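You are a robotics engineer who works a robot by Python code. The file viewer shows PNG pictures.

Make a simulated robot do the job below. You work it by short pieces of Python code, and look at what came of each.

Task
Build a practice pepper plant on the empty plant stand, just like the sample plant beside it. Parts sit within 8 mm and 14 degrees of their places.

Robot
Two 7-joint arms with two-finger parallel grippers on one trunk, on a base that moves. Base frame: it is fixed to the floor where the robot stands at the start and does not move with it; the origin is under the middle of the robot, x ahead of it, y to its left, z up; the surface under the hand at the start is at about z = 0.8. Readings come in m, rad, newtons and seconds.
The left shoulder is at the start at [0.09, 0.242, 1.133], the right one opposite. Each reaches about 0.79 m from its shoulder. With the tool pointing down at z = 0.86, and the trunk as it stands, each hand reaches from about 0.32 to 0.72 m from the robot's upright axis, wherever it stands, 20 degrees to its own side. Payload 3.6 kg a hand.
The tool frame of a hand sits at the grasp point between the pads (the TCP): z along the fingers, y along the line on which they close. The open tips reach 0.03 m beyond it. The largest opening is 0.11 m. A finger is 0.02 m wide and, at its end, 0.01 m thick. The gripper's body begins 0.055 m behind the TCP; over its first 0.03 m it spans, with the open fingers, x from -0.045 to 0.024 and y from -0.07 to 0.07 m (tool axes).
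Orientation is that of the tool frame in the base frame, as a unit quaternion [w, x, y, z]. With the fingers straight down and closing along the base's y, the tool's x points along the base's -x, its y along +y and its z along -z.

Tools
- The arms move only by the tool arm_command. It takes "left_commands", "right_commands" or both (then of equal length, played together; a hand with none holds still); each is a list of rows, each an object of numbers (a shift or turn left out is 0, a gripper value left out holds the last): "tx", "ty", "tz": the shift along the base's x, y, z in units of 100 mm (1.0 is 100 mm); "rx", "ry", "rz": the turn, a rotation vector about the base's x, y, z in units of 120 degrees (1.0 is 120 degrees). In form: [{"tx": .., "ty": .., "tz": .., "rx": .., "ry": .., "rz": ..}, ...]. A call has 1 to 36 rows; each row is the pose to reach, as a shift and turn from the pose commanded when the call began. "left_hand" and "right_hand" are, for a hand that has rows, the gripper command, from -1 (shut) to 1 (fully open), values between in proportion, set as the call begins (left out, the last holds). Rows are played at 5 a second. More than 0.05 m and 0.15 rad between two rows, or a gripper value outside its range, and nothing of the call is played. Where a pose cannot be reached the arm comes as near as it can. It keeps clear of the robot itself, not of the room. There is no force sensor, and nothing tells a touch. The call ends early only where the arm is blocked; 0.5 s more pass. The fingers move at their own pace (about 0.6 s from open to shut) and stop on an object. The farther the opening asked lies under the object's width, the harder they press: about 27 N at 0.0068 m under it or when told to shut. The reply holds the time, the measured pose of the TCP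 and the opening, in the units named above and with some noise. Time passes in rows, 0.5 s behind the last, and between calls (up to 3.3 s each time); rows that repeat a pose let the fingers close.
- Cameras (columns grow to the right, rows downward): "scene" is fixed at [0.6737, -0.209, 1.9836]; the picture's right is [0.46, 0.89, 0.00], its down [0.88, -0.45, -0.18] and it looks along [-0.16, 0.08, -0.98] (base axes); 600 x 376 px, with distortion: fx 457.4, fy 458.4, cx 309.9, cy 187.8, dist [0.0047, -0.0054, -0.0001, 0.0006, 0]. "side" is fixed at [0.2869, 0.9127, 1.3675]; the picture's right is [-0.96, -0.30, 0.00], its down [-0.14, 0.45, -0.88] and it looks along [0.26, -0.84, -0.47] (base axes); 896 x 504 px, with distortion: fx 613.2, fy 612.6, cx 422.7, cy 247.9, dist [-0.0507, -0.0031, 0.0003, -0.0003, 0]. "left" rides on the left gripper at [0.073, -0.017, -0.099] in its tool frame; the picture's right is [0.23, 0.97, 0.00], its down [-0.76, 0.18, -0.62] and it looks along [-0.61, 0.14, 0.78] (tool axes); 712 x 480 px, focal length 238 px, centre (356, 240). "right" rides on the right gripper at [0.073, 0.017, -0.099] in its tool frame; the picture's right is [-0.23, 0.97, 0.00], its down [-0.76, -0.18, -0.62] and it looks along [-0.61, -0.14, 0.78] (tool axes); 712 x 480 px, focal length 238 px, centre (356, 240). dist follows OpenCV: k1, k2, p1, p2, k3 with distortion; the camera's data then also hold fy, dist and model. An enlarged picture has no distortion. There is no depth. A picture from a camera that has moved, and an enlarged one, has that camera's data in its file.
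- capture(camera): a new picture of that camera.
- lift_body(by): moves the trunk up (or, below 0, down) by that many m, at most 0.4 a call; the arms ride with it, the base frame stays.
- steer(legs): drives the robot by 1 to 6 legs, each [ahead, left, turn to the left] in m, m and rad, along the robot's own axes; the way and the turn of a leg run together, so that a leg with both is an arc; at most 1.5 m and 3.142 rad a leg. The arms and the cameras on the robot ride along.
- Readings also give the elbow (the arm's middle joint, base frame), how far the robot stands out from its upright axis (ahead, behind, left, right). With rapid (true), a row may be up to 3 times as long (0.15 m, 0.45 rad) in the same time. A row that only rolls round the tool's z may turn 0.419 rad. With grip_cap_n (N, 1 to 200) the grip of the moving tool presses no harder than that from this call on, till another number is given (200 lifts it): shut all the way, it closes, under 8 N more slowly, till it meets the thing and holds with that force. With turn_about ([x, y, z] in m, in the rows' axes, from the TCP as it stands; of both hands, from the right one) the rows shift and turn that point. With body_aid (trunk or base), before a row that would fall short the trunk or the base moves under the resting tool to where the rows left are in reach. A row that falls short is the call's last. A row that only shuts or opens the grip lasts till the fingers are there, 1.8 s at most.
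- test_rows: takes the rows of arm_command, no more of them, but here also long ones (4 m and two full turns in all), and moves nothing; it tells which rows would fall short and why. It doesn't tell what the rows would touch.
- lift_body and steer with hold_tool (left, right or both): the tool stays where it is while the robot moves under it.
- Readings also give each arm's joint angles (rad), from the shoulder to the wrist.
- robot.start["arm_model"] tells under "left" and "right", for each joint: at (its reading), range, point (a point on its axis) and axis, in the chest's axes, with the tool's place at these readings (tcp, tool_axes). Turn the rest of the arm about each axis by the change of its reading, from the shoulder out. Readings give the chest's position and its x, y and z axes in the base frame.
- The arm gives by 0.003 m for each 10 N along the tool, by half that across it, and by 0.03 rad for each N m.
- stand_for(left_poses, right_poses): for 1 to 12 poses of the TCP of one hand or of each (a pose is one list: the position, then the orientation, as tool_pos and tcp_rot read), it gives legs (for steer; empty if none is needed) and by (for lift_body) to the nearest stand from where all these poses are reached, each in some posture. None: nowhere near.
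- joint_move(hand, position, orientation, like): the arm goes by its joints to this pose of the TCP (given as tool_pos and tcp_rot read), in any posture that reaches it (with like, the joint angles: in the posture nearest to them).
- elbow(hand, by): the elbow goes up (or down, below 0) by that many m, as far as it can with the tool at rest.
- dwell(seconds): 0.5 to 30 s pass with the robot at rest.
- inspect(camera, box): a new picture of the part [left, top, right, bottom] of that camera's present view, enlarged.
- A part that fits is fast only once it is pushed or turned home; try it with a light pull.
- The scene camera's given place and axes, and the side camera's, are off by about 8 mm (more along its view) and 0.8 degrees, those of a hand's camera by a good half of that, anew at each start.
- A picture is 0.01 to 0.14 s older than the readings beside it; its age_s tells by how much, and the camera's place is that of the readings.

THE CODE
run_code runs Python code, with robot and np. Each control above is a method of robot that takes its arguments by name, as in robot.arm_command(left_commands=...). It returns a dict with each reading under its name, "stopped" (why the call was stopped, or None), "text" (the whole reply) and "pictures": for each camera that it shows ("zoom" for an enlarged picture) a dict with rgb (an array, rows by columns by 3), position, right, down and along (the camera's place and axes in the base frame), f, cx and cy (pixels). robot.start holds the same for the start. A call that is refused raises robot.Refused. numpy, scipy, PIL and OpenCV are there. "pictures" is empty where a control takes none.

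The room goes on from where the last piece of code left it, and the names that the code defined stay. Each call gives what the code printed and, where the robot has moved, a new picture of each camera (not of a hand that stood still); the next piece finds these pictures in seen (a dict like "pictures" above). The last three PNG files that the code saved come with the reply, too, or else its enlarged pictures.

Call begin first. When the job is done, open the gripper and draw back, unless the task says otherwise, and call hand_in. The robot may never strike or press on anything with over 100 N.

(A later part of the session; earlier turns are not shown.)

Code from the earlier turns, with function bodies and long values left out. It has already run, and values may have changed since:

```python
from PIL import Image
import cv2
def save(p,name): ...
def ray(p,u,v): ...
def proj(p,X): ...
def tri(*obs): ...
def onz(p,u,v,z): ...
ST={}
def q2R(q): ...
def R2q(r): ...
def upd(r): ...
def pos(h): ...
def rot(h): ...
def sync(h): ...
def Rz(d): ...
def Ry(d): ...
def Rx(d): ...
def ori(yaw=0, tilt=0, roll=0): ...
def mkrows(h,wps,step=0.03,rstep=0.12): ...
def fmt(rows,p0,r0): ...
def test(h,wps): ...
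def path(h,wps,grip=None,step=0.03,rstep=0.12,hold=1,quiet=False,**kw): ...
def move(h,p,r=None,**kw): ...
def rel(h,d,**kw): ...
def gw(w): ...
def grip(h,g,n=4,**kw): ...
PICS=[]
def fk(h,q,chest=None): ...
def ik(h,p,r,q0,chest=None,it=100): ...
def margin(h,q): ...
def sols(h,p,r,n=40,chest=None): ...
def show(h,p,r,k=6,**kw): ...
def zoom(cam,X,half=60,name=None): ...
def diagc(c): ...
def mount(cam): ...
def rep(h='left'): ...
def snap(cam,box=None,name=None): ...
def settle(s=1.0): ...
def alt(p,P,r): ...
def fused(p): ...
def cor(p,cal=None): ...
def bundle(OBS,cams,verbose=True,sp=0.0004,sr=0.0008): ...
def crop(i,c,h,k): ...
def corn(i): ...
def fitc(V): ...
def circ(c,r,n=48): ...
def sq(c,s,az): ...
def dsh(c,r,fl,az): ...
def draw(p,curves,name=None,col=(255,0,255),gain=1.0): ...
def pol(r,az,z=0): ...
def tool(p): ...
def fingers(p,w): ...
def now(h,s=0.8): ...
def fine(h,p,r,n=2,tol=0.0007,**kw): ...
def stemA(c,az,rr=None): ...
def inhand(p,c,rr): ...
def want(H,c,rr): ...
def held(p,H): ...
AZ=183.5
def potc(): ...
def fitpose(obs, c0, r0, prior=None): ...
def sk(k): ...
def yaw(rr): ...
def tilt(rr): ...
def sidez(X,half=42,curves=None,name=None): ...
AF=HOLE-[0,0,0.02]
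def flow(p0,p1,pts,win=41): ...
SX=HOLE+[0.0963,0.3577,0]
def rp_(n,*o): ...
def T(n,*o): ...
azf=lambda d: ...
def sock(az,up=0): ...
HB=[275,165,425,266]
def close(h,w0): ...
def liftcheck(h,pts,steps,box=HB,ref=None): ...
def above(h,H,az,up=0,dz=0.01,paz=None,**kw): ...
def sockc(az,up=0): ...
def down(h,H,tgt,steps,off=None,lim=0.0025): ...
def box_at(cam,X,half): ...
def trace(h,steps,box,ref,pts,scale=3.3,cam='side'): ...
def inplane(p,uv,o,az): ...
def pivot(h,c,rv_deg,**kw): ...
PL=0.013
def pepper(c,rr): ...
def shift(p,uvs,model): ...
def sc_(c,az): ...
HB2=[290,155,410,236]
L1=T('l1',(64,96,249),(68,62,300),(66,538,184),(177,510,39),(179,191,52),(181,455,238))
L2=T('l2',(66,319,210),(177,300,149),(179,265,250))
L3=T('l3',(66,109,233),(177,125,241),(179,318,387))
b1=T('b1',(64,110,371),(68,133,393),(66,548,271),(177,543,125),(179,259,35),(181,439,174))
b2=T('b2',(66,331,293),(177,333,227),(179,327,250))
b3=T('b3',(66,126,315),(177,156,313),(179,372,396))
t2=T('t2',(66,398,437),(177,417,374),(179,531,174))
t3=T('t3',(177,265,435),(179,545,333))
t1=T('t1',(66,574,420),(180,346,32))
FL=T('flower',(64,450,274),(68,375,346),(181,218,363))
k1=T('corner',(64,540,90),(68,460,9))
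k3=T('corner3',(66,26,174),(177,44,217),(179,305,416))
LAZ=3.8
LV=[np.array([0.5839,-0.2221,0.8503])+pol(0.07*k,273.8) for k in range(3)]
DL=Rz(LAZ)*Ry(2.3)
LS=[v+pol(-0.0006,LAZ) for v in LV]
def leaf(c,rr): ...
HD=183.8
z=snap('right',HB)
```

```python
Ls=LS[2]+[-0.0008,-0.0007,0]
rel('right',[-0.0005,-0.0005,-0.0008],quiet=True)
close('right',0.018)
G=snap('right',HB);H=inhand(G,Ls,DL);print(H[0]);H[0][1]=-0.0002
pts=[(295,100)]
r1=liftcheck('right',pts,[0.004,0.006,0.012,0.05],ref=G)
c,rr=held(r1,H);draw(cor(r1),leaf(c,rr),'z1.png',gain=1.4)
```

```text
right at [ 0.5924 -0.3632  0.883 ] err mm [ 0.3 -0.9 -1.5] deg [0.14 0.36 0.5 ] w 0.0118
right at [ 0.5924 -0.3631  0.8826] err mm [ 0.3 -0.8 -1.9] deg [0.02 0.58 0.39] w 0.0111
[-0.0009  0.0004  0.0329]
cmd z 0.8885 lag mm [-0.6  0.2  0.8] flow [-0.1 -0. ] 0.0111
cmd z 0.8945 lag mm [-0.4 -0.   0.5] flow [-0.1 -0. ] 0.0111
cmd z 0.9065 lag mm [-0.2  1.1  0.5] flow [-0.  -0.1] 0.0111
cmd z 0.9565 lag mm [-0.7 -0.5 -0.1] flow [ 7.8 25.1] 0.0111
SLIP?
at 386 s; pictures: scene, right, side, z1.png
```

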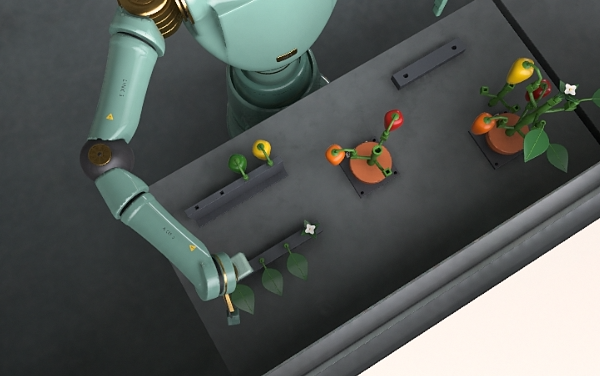

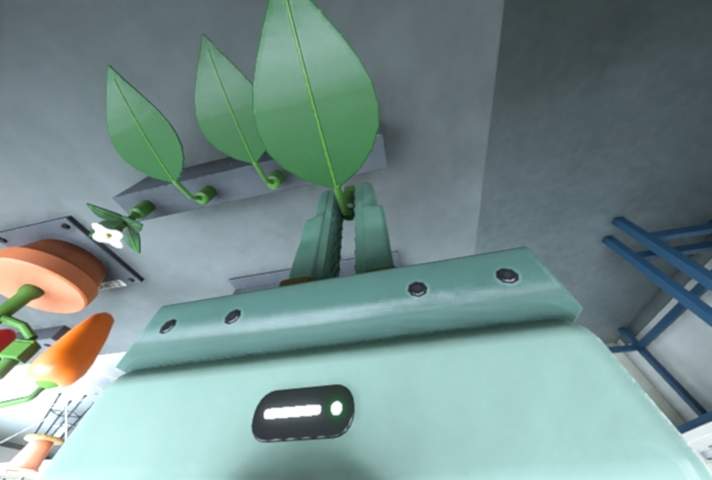

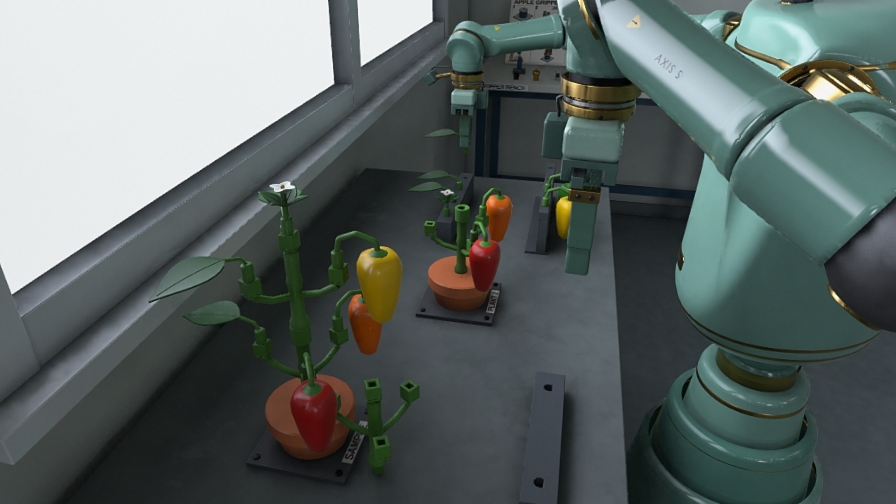

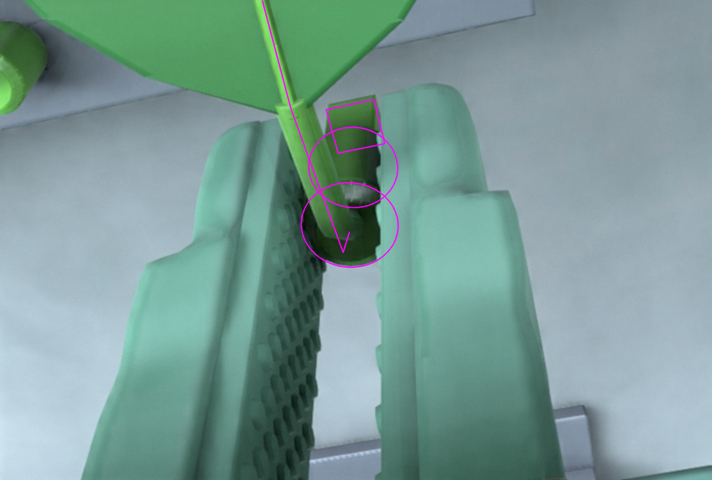

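```python
H[0][0]+=0.0005
p,r=want(H,sock(3.5)+[0,0,0.08],Rz(3.5))
path('right',[([0.585,-0.30,1.03],None),([0.555,-0.05,1.06],r),(p,r)])
above('right',H,3.5,dz=0.020,step=0.02)
r1=snap('right',HB2);c,rr=held(r1,H);draw(cor(r1),leaf(c,rr)+sockc(3.5),'z1.png',gain=1.3)
sidez(sock(3.5),42,leaf(c,rr)+sockc(3.5),'z2.png')
print(ST['right_elbow'],ST['right_joint angles'])
```

```text
right at [0.5442 0.0703 1.0526] err mm [-0.4 -0.1 -1.1] deg [0.23 0.08 0.28] w 0.0111
right fine [0.5451 0.0694 0.9934] err [ 0.5 -1.  -0.3] [ 0.02 -0.31  0.15]
zoom 192 side f 3656.4 None
[0.3782, -0.1759, 1.1932] [1.733, -0.124, -1.616, 0.972, -2.149, 1.838, 0.445]
at 395 s; pictures: scene, right, side, z1.png, z2.png
```

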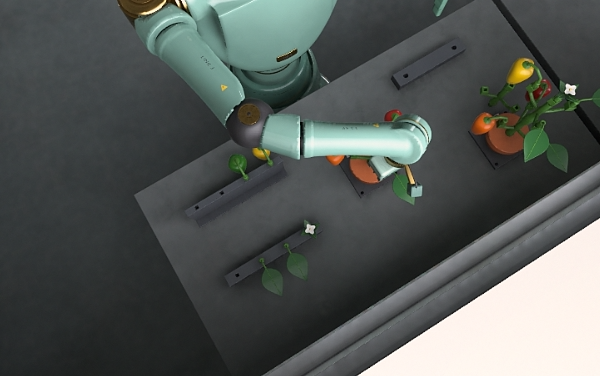

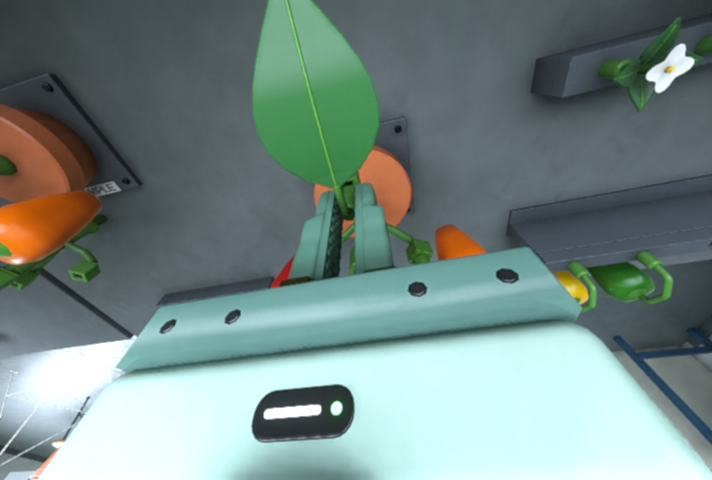

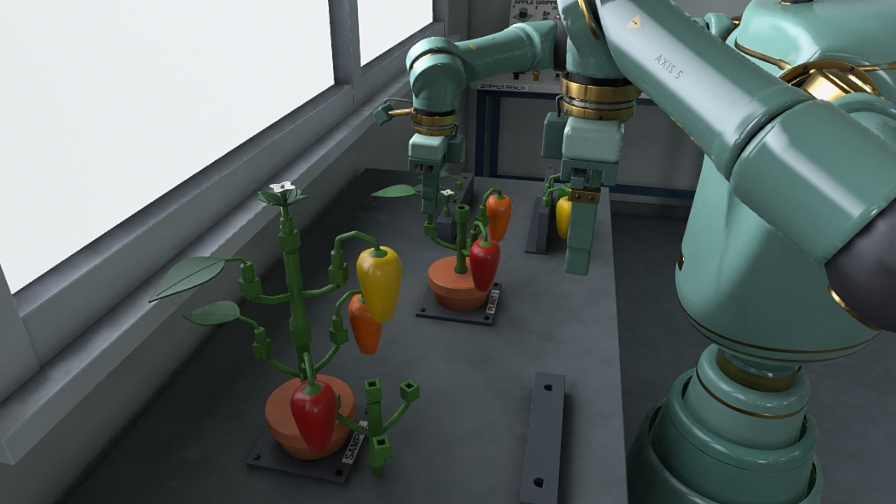

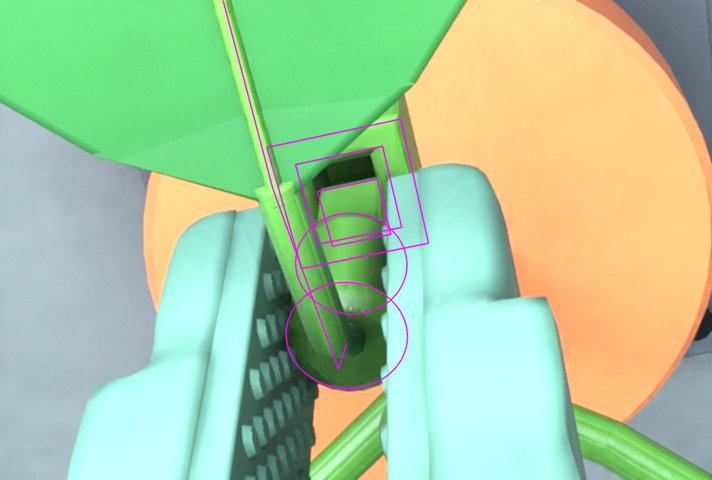

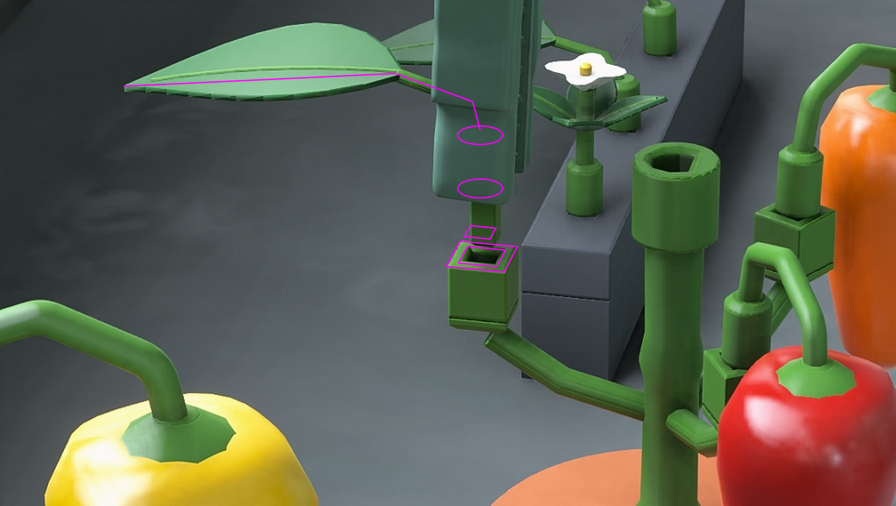

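```python
PL=0.014
H[0][0]-=0.0008
tg=sock(3.5)+[-0.0002,-0.0003,0]
fine('right',*want(H,tg+[0,0,0.0165],Rz(3.5)),step=0.004,tol=0.0005)
r1=snap('right',HB2);c,rr=held(r1,H);draw(cor(r1),leaf(c,rr)[2:3]+sc_(tg,3.5),'z1.png',gain=1.0)
SB3=box_at('side',sock(3.5),42);s0=snap('side',SB3,'z2.png')
off=down('right',H,tg,[0.003,0.003,0.004,0.004,0.002,0.002,0.002,0.002,0.002],lim=0.0036)
s0=snap('side',SB3);draw(cor(s0),leaf(sock(3.5),Rz(3.5)),'z3.png')
```

```text
right fine [0.5454 0.071  0.9902] err [ 0.2  0.8 -0. ] [-0.09  0.11  0.18]
part-target mm [ 0.7  0.5 15.4] give [ 0.6 -0.4  1.9] tilt [ 0.07 -0.03] yaw 3.7 0.0111
part-target mm [ 0.5  0.3 14.4] give [ 0.3 -0.6  3.9] tilt [-0.09 -0.1 ] yaw 3.7 0.0111
resist
at 402 s; pictures: scene, right, side, z1.png, z2.png, z3.png
```

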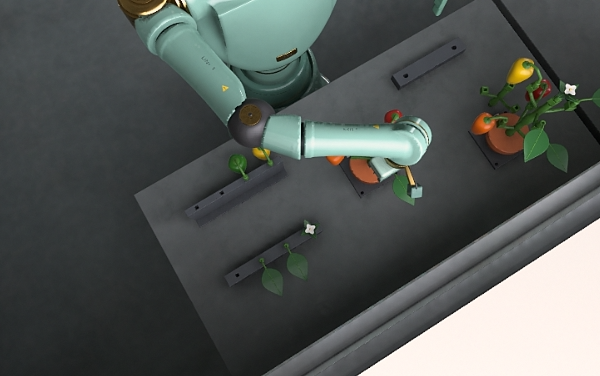

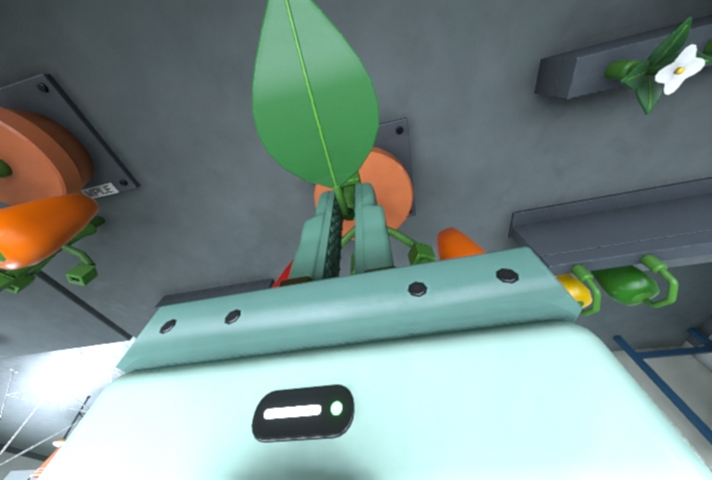

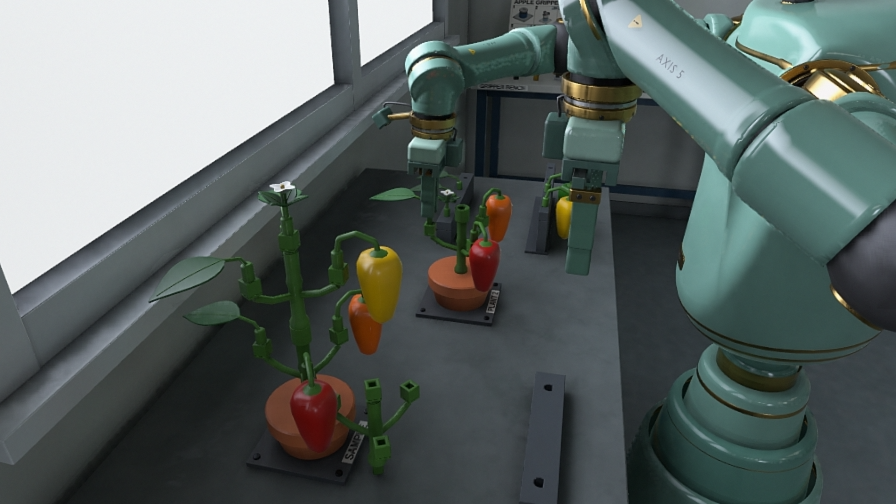

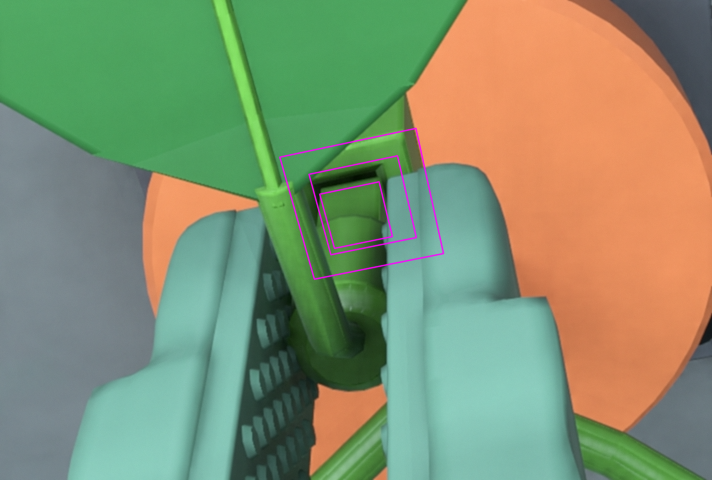

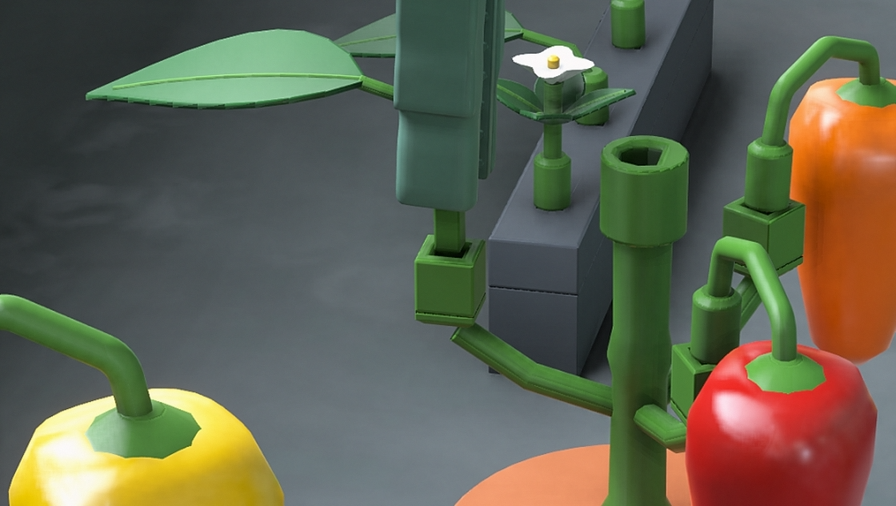

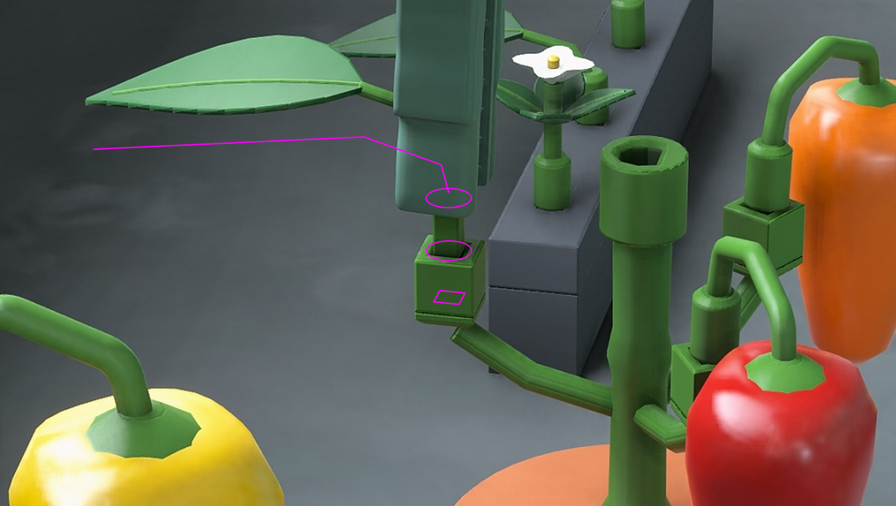

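```python
down('right',H,tg,[-0.002],off)
r1=snap('right',HB2);c,rr=held(r1,H)
im=cv2.resize(r1['rgb'][90:290,250:450],(600,600),interpolation=cv2.INTER_CUBIC)
s1=snap('side',SB3);im2=cv2.resize(np.clip(s1['rgb'][200:300,400:500]*1.6,0,255).astype(np.uint8),(600,600),interpolation=cv2.INTER_CUBIC)
Image.fromarray(np.hstack([im,im2])).save('z1.png')
```

```text
part-target mm [ 0.4  0.8 14.3] give [ 0.2 -0.2  1.8] tilt [-0.07 -0.23] yaw 3.8 0.0111
at 403 s; pictures: scene, side, z1.png
```

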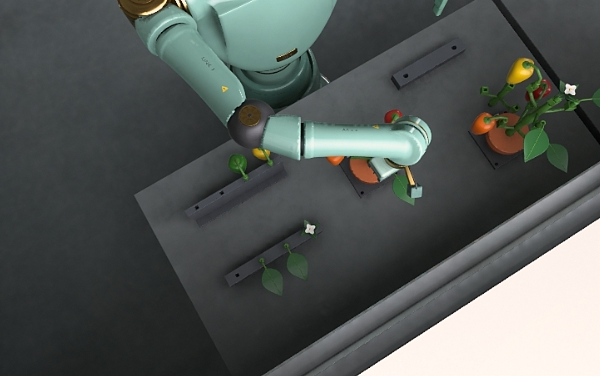

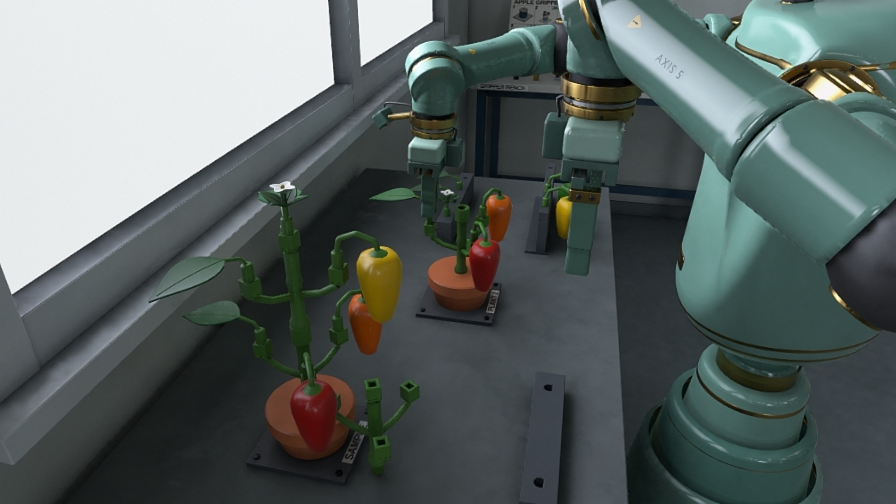

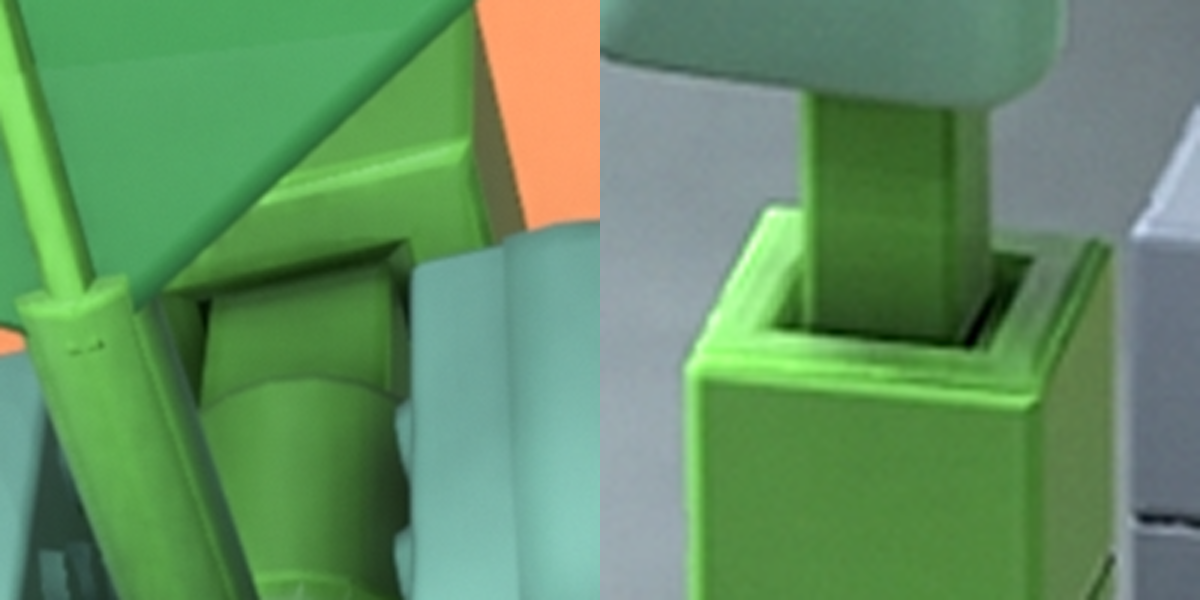

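```python
rel('right',[-0.0009,0.0008,0],quiet=True)
down('right',H,tg,[0,0.002],off,lim=0.0036)
def closeup(name='z1.png'):
    r1=snap('right',HB2);im=cv2.resize(r1['rgb'][90:290,250:450],(500,500),interpolation=cv2.INTER_CUBIC)
    s1=snap('side',SB3);im2=cv2.resize(np.clip(s1['rgb'][193:313,388:508]*1.6,0,255).astype(np.uint8),(500,500),interpolation=cv2.INTER_CUBIC)
    Image.fromarray(np.hstack([im,im2])).save(name)
closeup()
```

```text
part-target mm [ 0.2  0.6 13.2] give [ 1.  -1.   0.7] tilt [0.13 0.05] yaw 3.6 0.0111
part-target mm [ 0.3  0.9 10.5] give [ 1.  -0.7 -0. ] tilt [ 0.14 -0.01] yaw 3.6 0.0111
at 406 s; pictures: scene, right, side, z1.png
```

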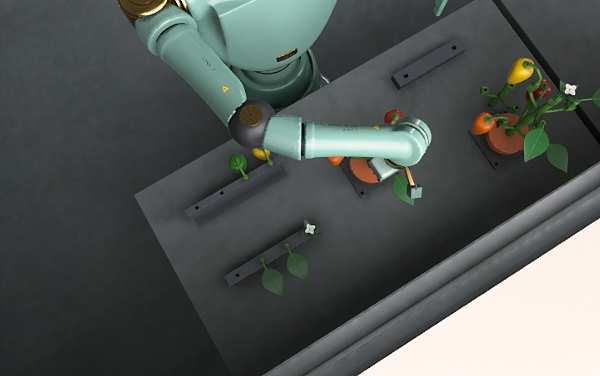

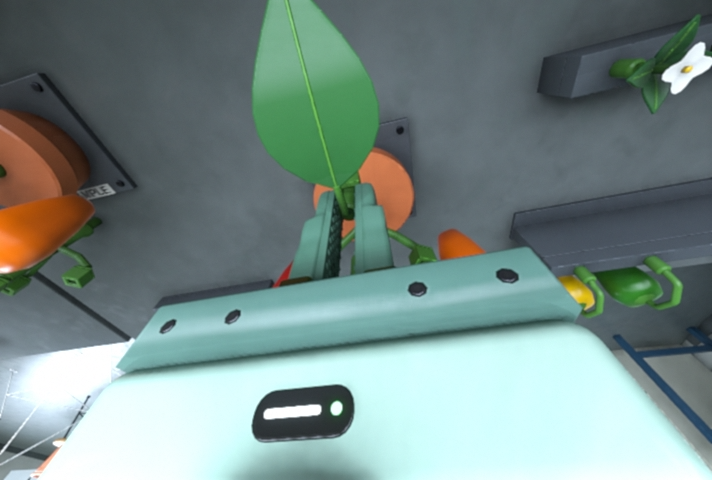

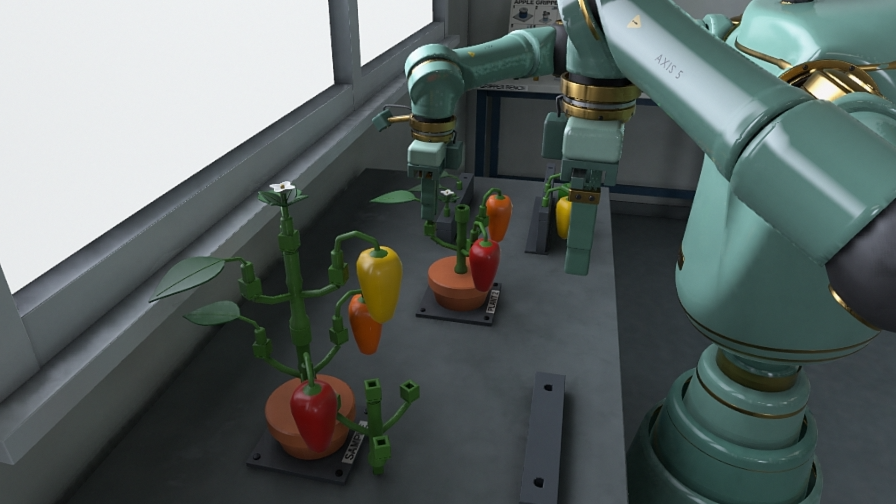

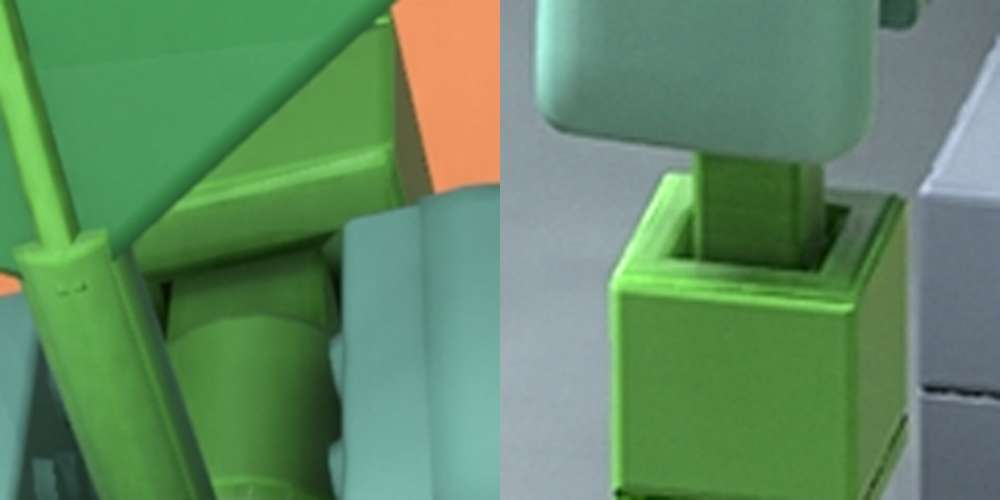

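```python
down('right',H,tg,[0.004,0.004,0.002,0.002,0.002,0.002,0.002],off,lim=0.004)
s0=snap('side',SB3);draw(cor(s0),leaf(sock(3.5),Rz(3.5)),'z1.png')
tp=[(365,137),(95,149),(402,245),(645,155)]
s=trace('right',[4,1,1,1,1],SB3,s0,tp)
```

```text
part-target mm [-0.1  0.7  5.5] give [ 0.7 -0.8 -0.9] tilt [0.19 0.13] yaw 3.7 0.0111
part-target mm [-0.5  0.7  2.6] give [ 0.3 -0.9  0.1] tilt [0.14 0.06] yaw 3.7 0.0111
part-target mm [0.  0.5 1.4] give [ 0.8 -1.1  0.9] tilt [0.02 0.01] yaw 3.7 0.0111
part-target mm [-0.4  1.3  1.4] give [ 0.2 -0.4  2.9] tilt [-0.17 -0.06] yaw 3.6 0.0111
part-target mm [-0.8  0.8  1.8] give [-0.3 -0.8  5.3] tilt [-0.24  0.02] yaw 3.7 0.0111
resist
cmd 974.8 meas 975.7 up mm [-0.01 -0.1   0.01 -0.01] right [0.02 0.04 0.07 0.06]
cmd 975.8 meas 975.7 up mm [ 0.08 -0.15  0.11 -0.  ] right [-0.01  0.03  0.08  0.11]
cmd 976.8 meas 975.7 up mm [ 0.25 -0.15  0.21  0.01] right [-0.17 -0.1   0.03  0.08]
cmd 977.8 meas 977.4 up mm [1.64 1.15 1.72 0.01] right [-0.25 -0.18  0.02  0.07]
cmd 978.8 meas 978.7 up mm [ 3.18  2.67  3.18 -0.01] right [-0.85 -0.81 -0.55  0.04]
at 416 s; pictures: scene, right, side, z1.png
```

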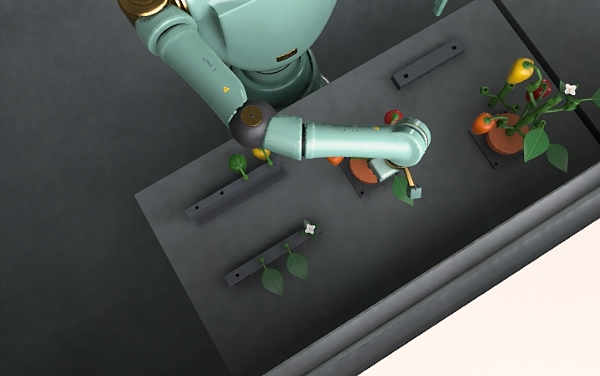

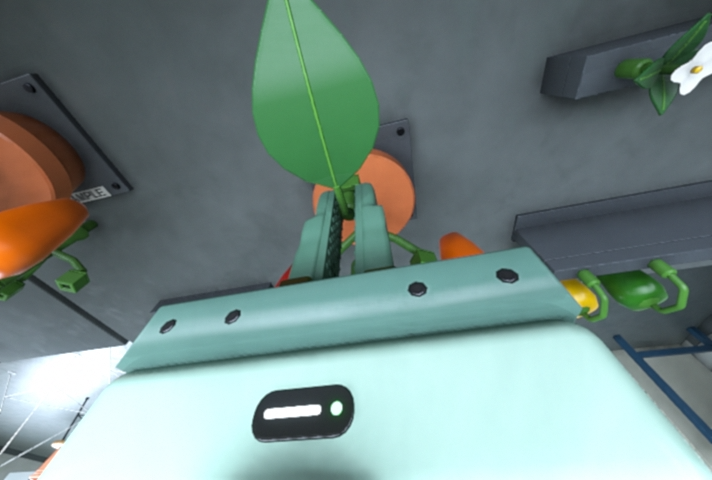

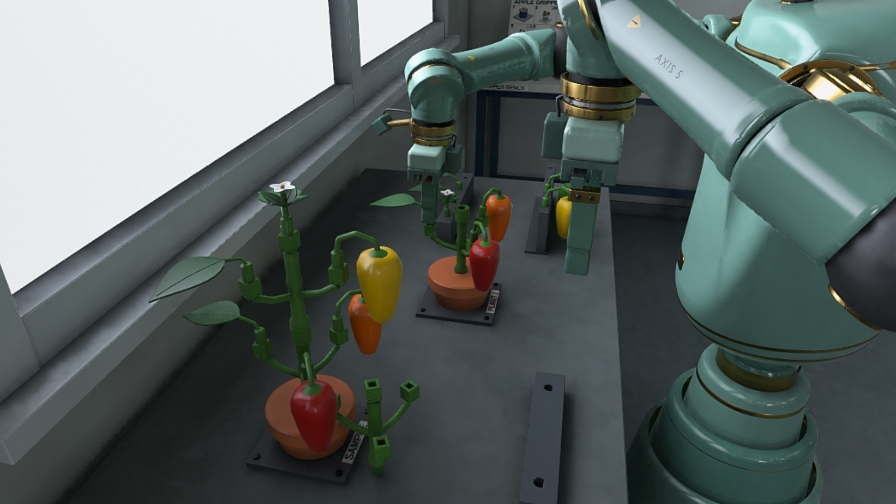

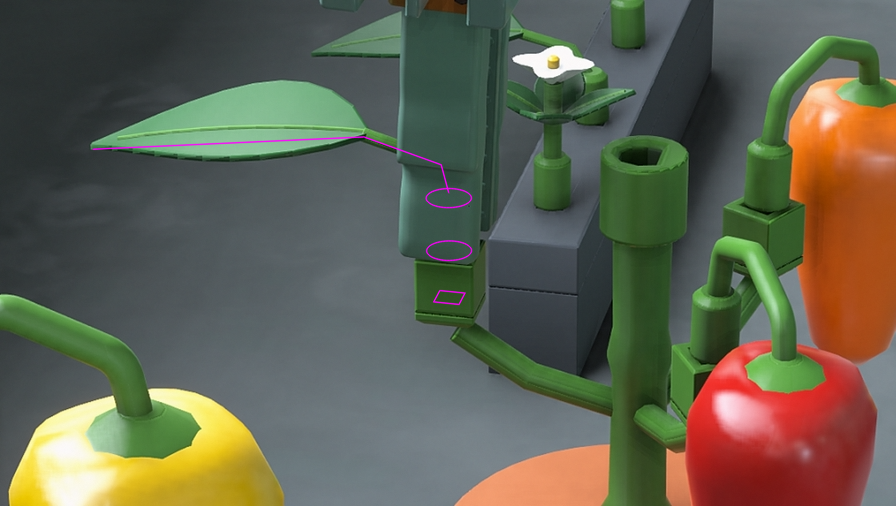

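```python
rel('right',[0,0,-0.0055],step=0.002);settle(0.5)
grip('right',gw(0.03));rel('right',[0,0,0.015],step=0.005);rel('right',[0,0,0.08]);settle()
s1=snap('side',SB3);draw(cor(s1),leaf(sock(3.5),Rz(3.5)),'z1.png')
move('right',[0.50,0.067,1.07],ori(183.5));settle()
z=zoom('right',AF+[0,0,0.1353],40);draw(cor(z),stemA(AF,AZ),'z2.png')
move('right',[0.49,0.06,1.07],ori(270));settle()
z=zoom('right',AF+[0,0,0.1353],40);draw(cor(z),stemA(AF,AZ),'z3.png')
move('right',[0.44,-0.22,1.10],ori(230))
```

```text
right at [0.545  0.0709 0.975 ] err mm [ 1.3 -0.1  1.7] deg [0.04 0.18 0.33] w 0.0111
right at [0.5441 0.0714 0.9734] err mm [0.4 0.4 0.1] deg [0.04 0.18 0.33] w 0.0298
right at [0.5441 0.0704 0.9868] err mm [ 0.4 -0.6 -1.5] deg [0.04 0.18 0.45] w 0.0298
right at [0.5449 0.0705 1.0664] err mm [ 1.2 -0.5 -1.9] deg [0.04 0.18 0.33] w 0.0298
right at [0.5018 0.0664 1.0696] err mm [ 1.8 -0.6 -0.4] deg [0.11 0.23 0.05] w 0.0298
zoom 203 right f 1425.5 None
right at [0.4896 0.0596 1.0705] err mm [-0.4 -0.4  0.5] deg [-0.49  0.    0.16] w 0.0298
zoom 205 right f 1425.5 None
right at [ 0.4398 -0.2194  1.0995] err mm [-0.2  0.6 -0.5] deg [-0.15  0.31  0.41] w 0.0298
at 431 s; pictures: scene, right, side, z1.png, z2.png, z3.png
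```

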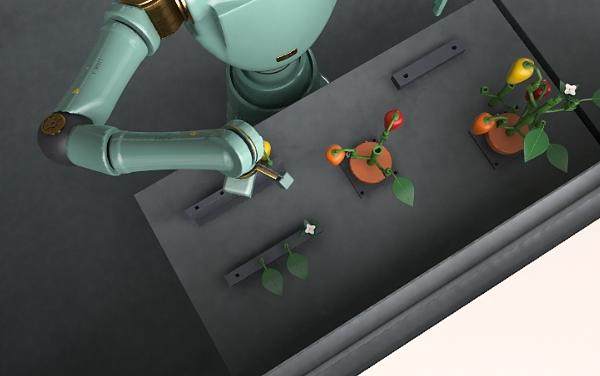

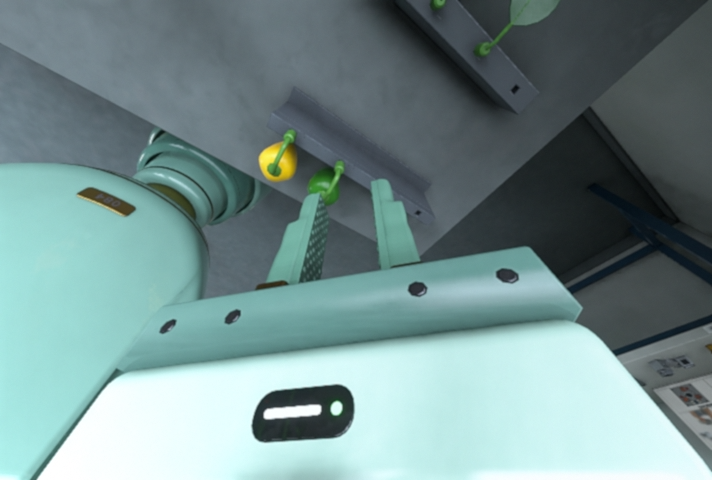

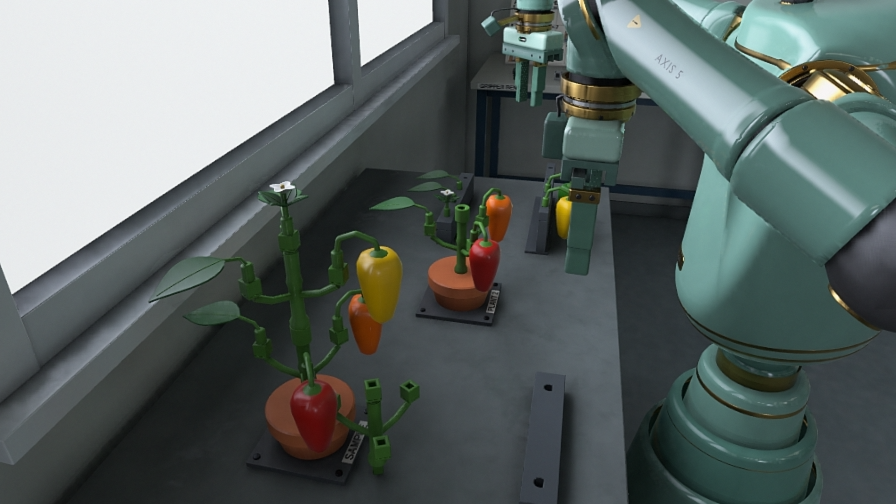

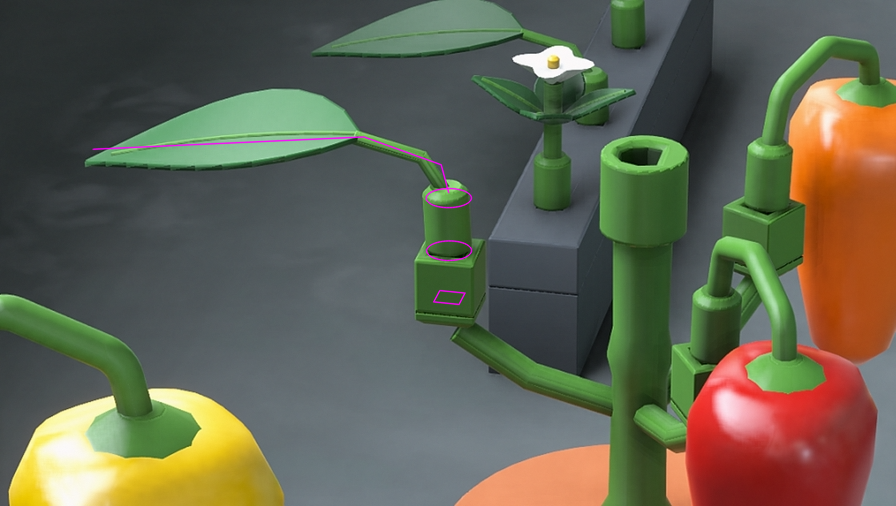

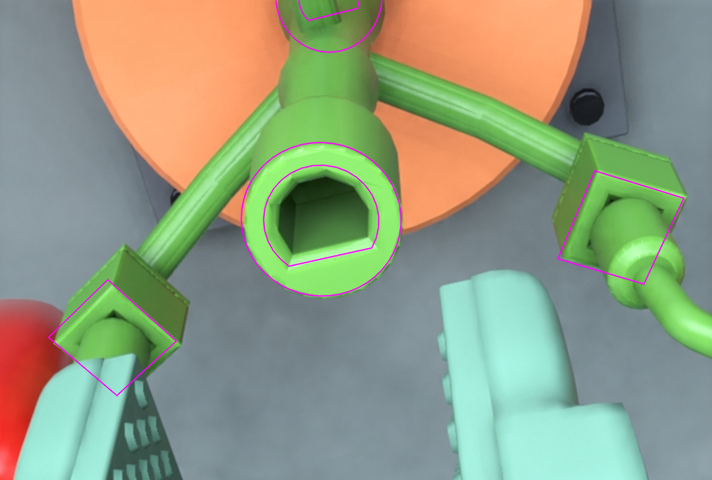

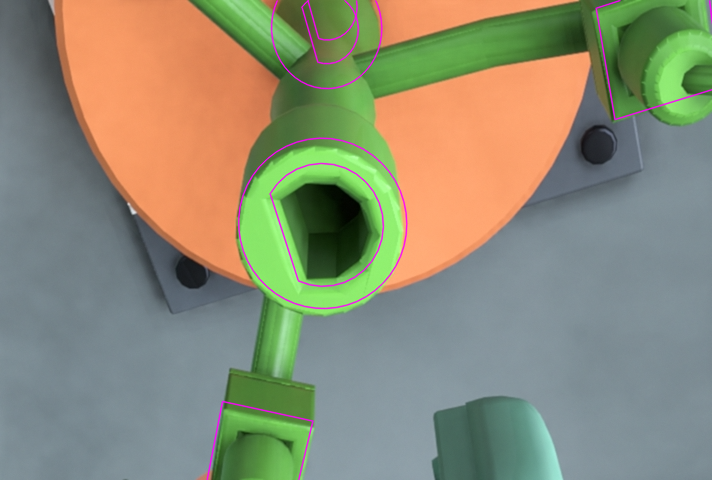

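```python
B0=np.array([0.4935,0.4525,0.8]);BAZ=120.0
def seg(a,b,r0,r1=None,n=None):
    a=np.array(a,float);b=np.array(b,float);r1=r0 if r1 is None else r1;n=n or max(2,int(np.linalg.norm(b-a)/0.005)+1)
    return [np.r_[a+(b-a)*t,r0+(r1-r0)*t] for t in np.linspace(0,1,n)]
def pepS(o,az):
    P=lambda r,z:o+pol(r,az,z)
    return seg(P(0,-0.01),P(0,0.012),0.011,0.007)+seg(P(0,0.012),P(0.003,0.034),0.004)+seg(P(0.003,0.034),P(0.022,0.04),0.004)+seg(P(0.022,0.04),P(0.043,0.033),0.004)+seg(P(0.043,0.033),P(0.045,0.02),0.004)+seg(P(0.046,0.001),P(0.046,-0.05),0.0245,0.013)+[np.r_[P(0.046,0.009)+pol(0.01,a),0.012] for a in range(0,360,60)]
def leafS(o,az):
    P=lambda r,z,l=0:o+pol(r,az,z)+pol(l,az+90)
    out=seg(P(0,-0.01),P(0,0.012),0.011,0.007)+seg(P(0,0.02),P(0.023,0.031),0.004)
    for r,w in((0.03,0.008),(0.04,0.017),(0.05,0.021),(0.06,0.021),(0.07,0.018),(0.08,0.013),(0.09,0.006),(0.098,0.001)): out+=seg(P(r,0.033-0.12*(r-0.02),-w),P(r,0.033-0.12*(r-0.02),w),0.006)
    return out
def plantS(o,parts):
    S_=seg(o,o+[0,0,0.115 if 'B' not in parts else 0.225],0.012)
    for a in range(0,360,20):
        for r in(0.02,0.042): S_+=[np.r_[o+pol(r,a,-0.01),0.011]]
    for k,az,up,f in(('or',243.5,0,pepS),('re',123.5,0,pepS),('l0',3.5,0,leafS),('ye',183.5,0.1153,pepS),('l6',63.5,0.1153,leafS),('l3',303.5,0.1153,leafS)):
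        if up and 'B' not in parts: continue
        s=o+pol(0.052,az,0.0823+up);S_+=seg(o+[0,0,0.04+up],s-[0,0,0.02],0.005)+[np.r_[s-[0,0,0.009],0.0125]]
        if k in parts: S_+=f(s,az)
    if 'fl' in parts: S_+=seg(o+[0,0,0.23],o+[0,0,0.275],0.008)+[np.r_[o+pol(0.017,a,0.272),0.012] for a in range(3,360,45)]
    return np.array(S_)
SAMP=plantS(SX,['or','re','l0','ye','l6','l3','B','fl'])
def boxes(h,w):
    s=-1 if h=='left' else 1;B=[]
    for k in(-1,1):
        for(z0,z1,t,x) in((0.003,0.03,0.0105,0.0105),(-0.04,0.003,0.017,0.012),(-0.055,-0.04,0.024,0.013)):
            y=sorted([k*w/2,k*(w/2+t)]);B.append(([-x,y[0],z0],[x,y[1],z1]))
    B+=[([-0.024,-0.07,-0.085],[0.024,0.07,-0.055]),([-0.045,-0.025,-0.11],[0,0.025,-0.055]),([-0.032,-0.07,-0.12],[0.032,0.07,-0.085]),([-0.045,-0.045,-0.24],[0.045,0.045,-0.12]),([0.055,s*0.017-0.022,-0.125],[0.1,s*0.017+0.022,-0.083])]
    return np.array(B)
def boxes_c(h,w):
    B=boxes(h,w);return np.r_[B,[[[-0.045,-0.07,-0.085],[0.024,0.07,-0.055]]]]
def clear(h,p,r,w,S_,bx=boxes_c,who=False):
    L=r.inv().apply(S_[:,:3]-p);B=bx(h,w)
    d=np.linalg.norm(np.maximum(np.maximum(B[:,None,0]-L,L-B[:,None,1]),0),axis=2)-S_[:,3]
    if who: i,j=np.unravel_index(d.argmin(),d.shape);return d.min().round(4),int(i),S_[j,:3].round(3)
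    return d.min()
BS=np.array(sum([seg(B0+pol(0.02,a,0.066),B0+pol(0.052,a,0.082),0.004)+[np.r_[B0+pol(0.052,a,0.0935),0.0115]] for a in(0,120,240)],[]))
for hd in(-60,30):
  for tl in(20,30,40,50,60,70,80):
    row=[]
    for back in(0.0,0.01,0.018):
        r=ori(hd,tl);p=B0+[0,0,0.1265]-r.apply([0,0,back]);row.append((clear('left',p,r,0.028,SAMP,who=True)[:2],round(clear('left',p,r,0.028,BS),3)))
    print('cube',hd,tl,[(float(a[0]),a[1],float(b)) for a,b in row])
for hd in(-45,-30,-15,0,15):
  for tl in(50,60,70,80):
    row=[]
    for back in(0.0,0.01,0.018):
        r=ori(hd,tl);p=B0+[0,0,0.102]-r.apply([0,0,back]);row.append((clear('left',p,r,0.028,SAMP,who=True)[:2],round(clear('left',p,r,0.028,BS),3)))
    print('round',hd,tl,[(float(a[0]),a[1],float(b)) for a,b in row])
```

```text
cube -60 20 [(-0.0044, 7, 0.011), (-0.0044, 7, 0.017), (-0.0033, 7, 0.023)]
cube -60 30 [(-0.0015, 6, 0.012), (0.0083, 7, 0.018), (0.0085, 4, 0.025)]
cube -60 40 [(-0.0, 6, 0.012), (0.0084, 4, 0.019), (0.0084, 4, 0.025)]
cube -60 50 [(0.0005, 6, 0.012), (0.0083, 5, 0.018), (0.0084, 4, 0.024)]
cube -60 60 [(0.0002, 6, 0.011), (0.0081, 5, 0.017), (0.0084, 4, 0.023)]
cube -60 70 [(0.0009, 6, 0.013), (0.0084, 4, 0.017), (0.0084, 4, 0.022)]
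cube -60 80 [(0.0023, 6, 0.008), (0.0084, 4, 0.015), (0.0084, 4, 0.021)]
cube 30 20 [(-0.0245, 9, 0.015), (-0.0245, 8, 0.018), (-0.0245, 8, 0.022)]
cube 30 30 [(-0.0201, 9, 0.013), (-0.0195, 7, 0.018), (-0.0195, 7, 0.021)]
cube 30 40 [(-0.0153, 11, 0.013), (-0.0153, 11, 0.018), (-0.0153, 11, 0.021)]
cube 30 50 [(-0.0085, 11, 0.014), (-0.0085, 11, 0.02), (-0.0044, 11, 0.021)]
cube 30 60 [(0.002, 11, 0.014), (0.0049, 11, 0.021), (0.0102, 11, 0.022)]
cube 30 70 [(0.0104, 3, 0.013), (0.0186, 11, 0.022), (0.0244, 11, 0.023)]
cube 30 80 [(0.0096, 3, 0.012), (0.0187, 3, 0.017), (0.0262, 3, 0.017)]
round -45 50 [(-0.0016, 11, 0.002), (0.0083, 11, 0.007), (0.0151, 4, 0.013)]
round -45 60 [(0.0032, 11, 0.002), (0.0132, 11, 0.009), (0.0164, 4, 0.009)]
round -45 70 [(0.0088, 11, -0.001), (0.0172, 4, 0.002), (0.0172, 4, 0.002)]
round -45 80 [(0.0152, 11, -0.007), (0.0178, 4, -0.007), (0.0179, 4, -0.006)]
round -30 50 [(0.0121, 11, 0.004), (0.0184, 4, 0.01), (0.0188, 4, 0.012)]
round -30 60 [(0.0186, 4, 0.003), (0.0189, 4, 0.006), (0.0202, 4, 0.006)]
round -30 70 [(0.0186, 4, -0.001), (0.0196, 4, -0.0), (0.0218, 4, -0.0)]
round -30 80 [(0.0185, 4, -0.008), (0.0205, 4, -0.007), (0.0235, 4, -0.007)]
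round -15 50 [(0.0185, 4, 0.008), (0.021, 4, 0.008), (0.0237, 4, 0.008)]
round -15 60 [(0.0188, 4, 0.003), (0.0224, 4, 0.003), (0.0233, 3, 0.003)]
round -15 70 [(0.0193, 4, -0.001), (0.0221, 3, -0.001), (0.0229, 3, -0.001)]
round -15 80 [(0.02, 4, -0.006), (0.0213, 3, -0.005), (0.0228, 3, -0.005)]
round 0 50 [(0.0187, 3, 0.006), (0.0208, 3, 0.006), (0.0212, 11, 0.006)]
round 0 60 [(0.017, 3, 0.005), (0.0196, 3, 0.005), (0.0229, 3, 0.005)]
round 0 70 [(0.0155, 3, 0.003), (0.0189, 3, 0.003), (0.0227, 3, 0.003)]
round 0 80 [(0.0144, 3, 0.003), (0.0184, 3, 0.003), (0.023, 3, 0.003)]
round 15 50 [(0.0153, 11, 0.008), (0.0153, 11, 0.008), (0.0153, 11, 0.008)]
round 15 60 [(0.0144, 3, 0.003), (0.0204, 3, 0.003), (0.0256, 3, 0.003)]
round 15 70 [(0.0127, 3, -0.001), (0.0197, 3, -0.001), (0.0257, 3, -0.001)]
round 15 80 [(0.0118, 3, -0.006), (0.0195, 3, -0.005), (0.0262, 3, -0.005)]
at 431 s; pictures: none, as the robot has not moved
```

```python
def stemB(c,az=0,rr=None):
    rr=Rz(az) if rr is None else rr
    Z=lambda z:[0,0,z]
    cv=[dsh(Z(0),0.0063,0.0035,0),circ(Z(0.02),0.0103),sq(Z(0.1354),0.016,0)]
    cv+=[sq(pol(0.052,120*k,0.1023),0.016,120*k) for k in range(3)]
    return [np.array(c)+rr.apply(v) for v in cv]
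rB=ori(-60,38);pB=B0+[0,0,0.1265]-rB.apply([0,0,0.012])
HB_=(rB.inv().apply(B0-pB),rB.inv()*Rz(BAZ))
ATOP=np.array([0.4934,0.0672,0.9738]);BF=ATOP-[0,0,0.02]
pre=pB-rB.apply([0,0,0.09])
print(pB,pre,[round(float(clear('left',pB-rB.apply([0,0,t]),rB,0.028,SAMP)),4) for t in np.arange(0,0.1,0.01)])
print([round(float(clear('left',pB+[-t,0,0.01],rB,0.016,SAMP)),4) for t in np.arange(0,0.13,0.02)])
pP,rP=want(HB_,BF,Rz(AZ));print(pP)
wpB=[([0.34,0.48,1.10],ori(-30,15)),(pre,rB),(pB,rB),(pB+[-0.13,0,0.012],rB),([0.35,0.40,1.13],ori(-40,38)),([0.38,0.22,1.17],rP),(pP+[0,0,0.07],rP),(pP,rP)]
test('left',wpB);print(ST['left_joint angles'])
show('left',pB,rB,k=10);print();show('left',pP,rP,k=10)
```

```text
[0.4898 0.4589 0.936 ] [0.4621 0.5069 1.0069] [0.0084, 0.0084, 0.0084, 0.0101, 0.0145, 0.0151, 0.0173, 0.0216, 0.0273, 0.0342]
[0.0147, 0.0273, 0.0371, 0.0468, 0.0566, 0.0663, 0.0774]
[0.486  0.0667 1.0898]
left hand would fall short: row 18, 19, 20, 21 (row 18: joint 4 at its end (1 is at the shoulder); short by 0.006 m and 0.017 rad; another posture of the arm reaches the last pose; with body_aid the robot looks for a place from which the rows are in reach)
[2.234, 1.532, -1.597, 2.354, 2.88, -2.429, 1.817]
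1.08 [ 0.69  1.3  -0.61  1.44 -1.58  1.4   1.57] elbow [0.144 0.538 1.115]
1.08 [ 0.86  1.35 -0.85  1.44 -1.47  1.32  1.57] elbow [0.146 0.541 1.131]
1.08 [ 0.71  1.31 -0.64  1.44 -1.57  1.38  1.57] elbow [0.144 0.539 1.117]
0.61 [ 0.52  1.19 -0.29  1.44  2.25 -1.56 -0.67] elbow [0.144 0.528 1.081]
0.53 [ 0.53  0.69  0.32  1.44  2.06 -2.33 -0.3 ] elbow [0.186 0.448 0.981]
0.4 [-0.72  2.16 -0.02  1.44 -0.13  0.91  0.97] elbow [0.223 0.501 1.278]
0.37 [ 1.21  1.39 -1.29  1.44  2.49 -1.23 -0.91] elbow [0.15  0.543 1.153]
0.23 [ 1.81  1.38 -2.02  1.44  2.63 -1.11 -1.04] elbow [0.159 0.543 1.183]
0.16 [-1.    1.82  0.68  1.44 -0.92  1.03  1.43] elbow [0.169 0.539 1.206]
0.15 [ 1.49  0.02  1.63  1.44  1.03  2.71 -0.46] elbow [0.376 0.278 1.117]

0.42 [ 2.26  0.38 -1.95  2.09  1.72 -1.56  2.29] elbow [0.335 0.332 1.332]
0.26 [ 2.61  0.17 -2.31  2.09 -1.99  1.04 -1.49] elbow [0.284 0.272 1.417]
0.02 [ 1.47  0.35 -1.14  2.09  2.84  2.65 -2.81] elbow [0.368 0.325 1.125]
0.02 [ 1.8   0.44 -1.48  2.09 -2.84  2.14 -2.24] elbow [0.366 0.348 1.214]
0.02 [ 1.8   0.44 -1.48  2.09 -2.84  2.14 -2.24] elbow [0.366 0.348 1.214]
0.02 [ 1.39  0.32 -1.05  2.09  2.   -2.84  2.64] elbow [0.365 0.315 1.103]
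0.02 [ 1.8   0.44 -1.48  2.09 -2.84  2.14 -2.24] elbow [0.366 0.348 1.214]
at 431 s; pictures: scene, side
```

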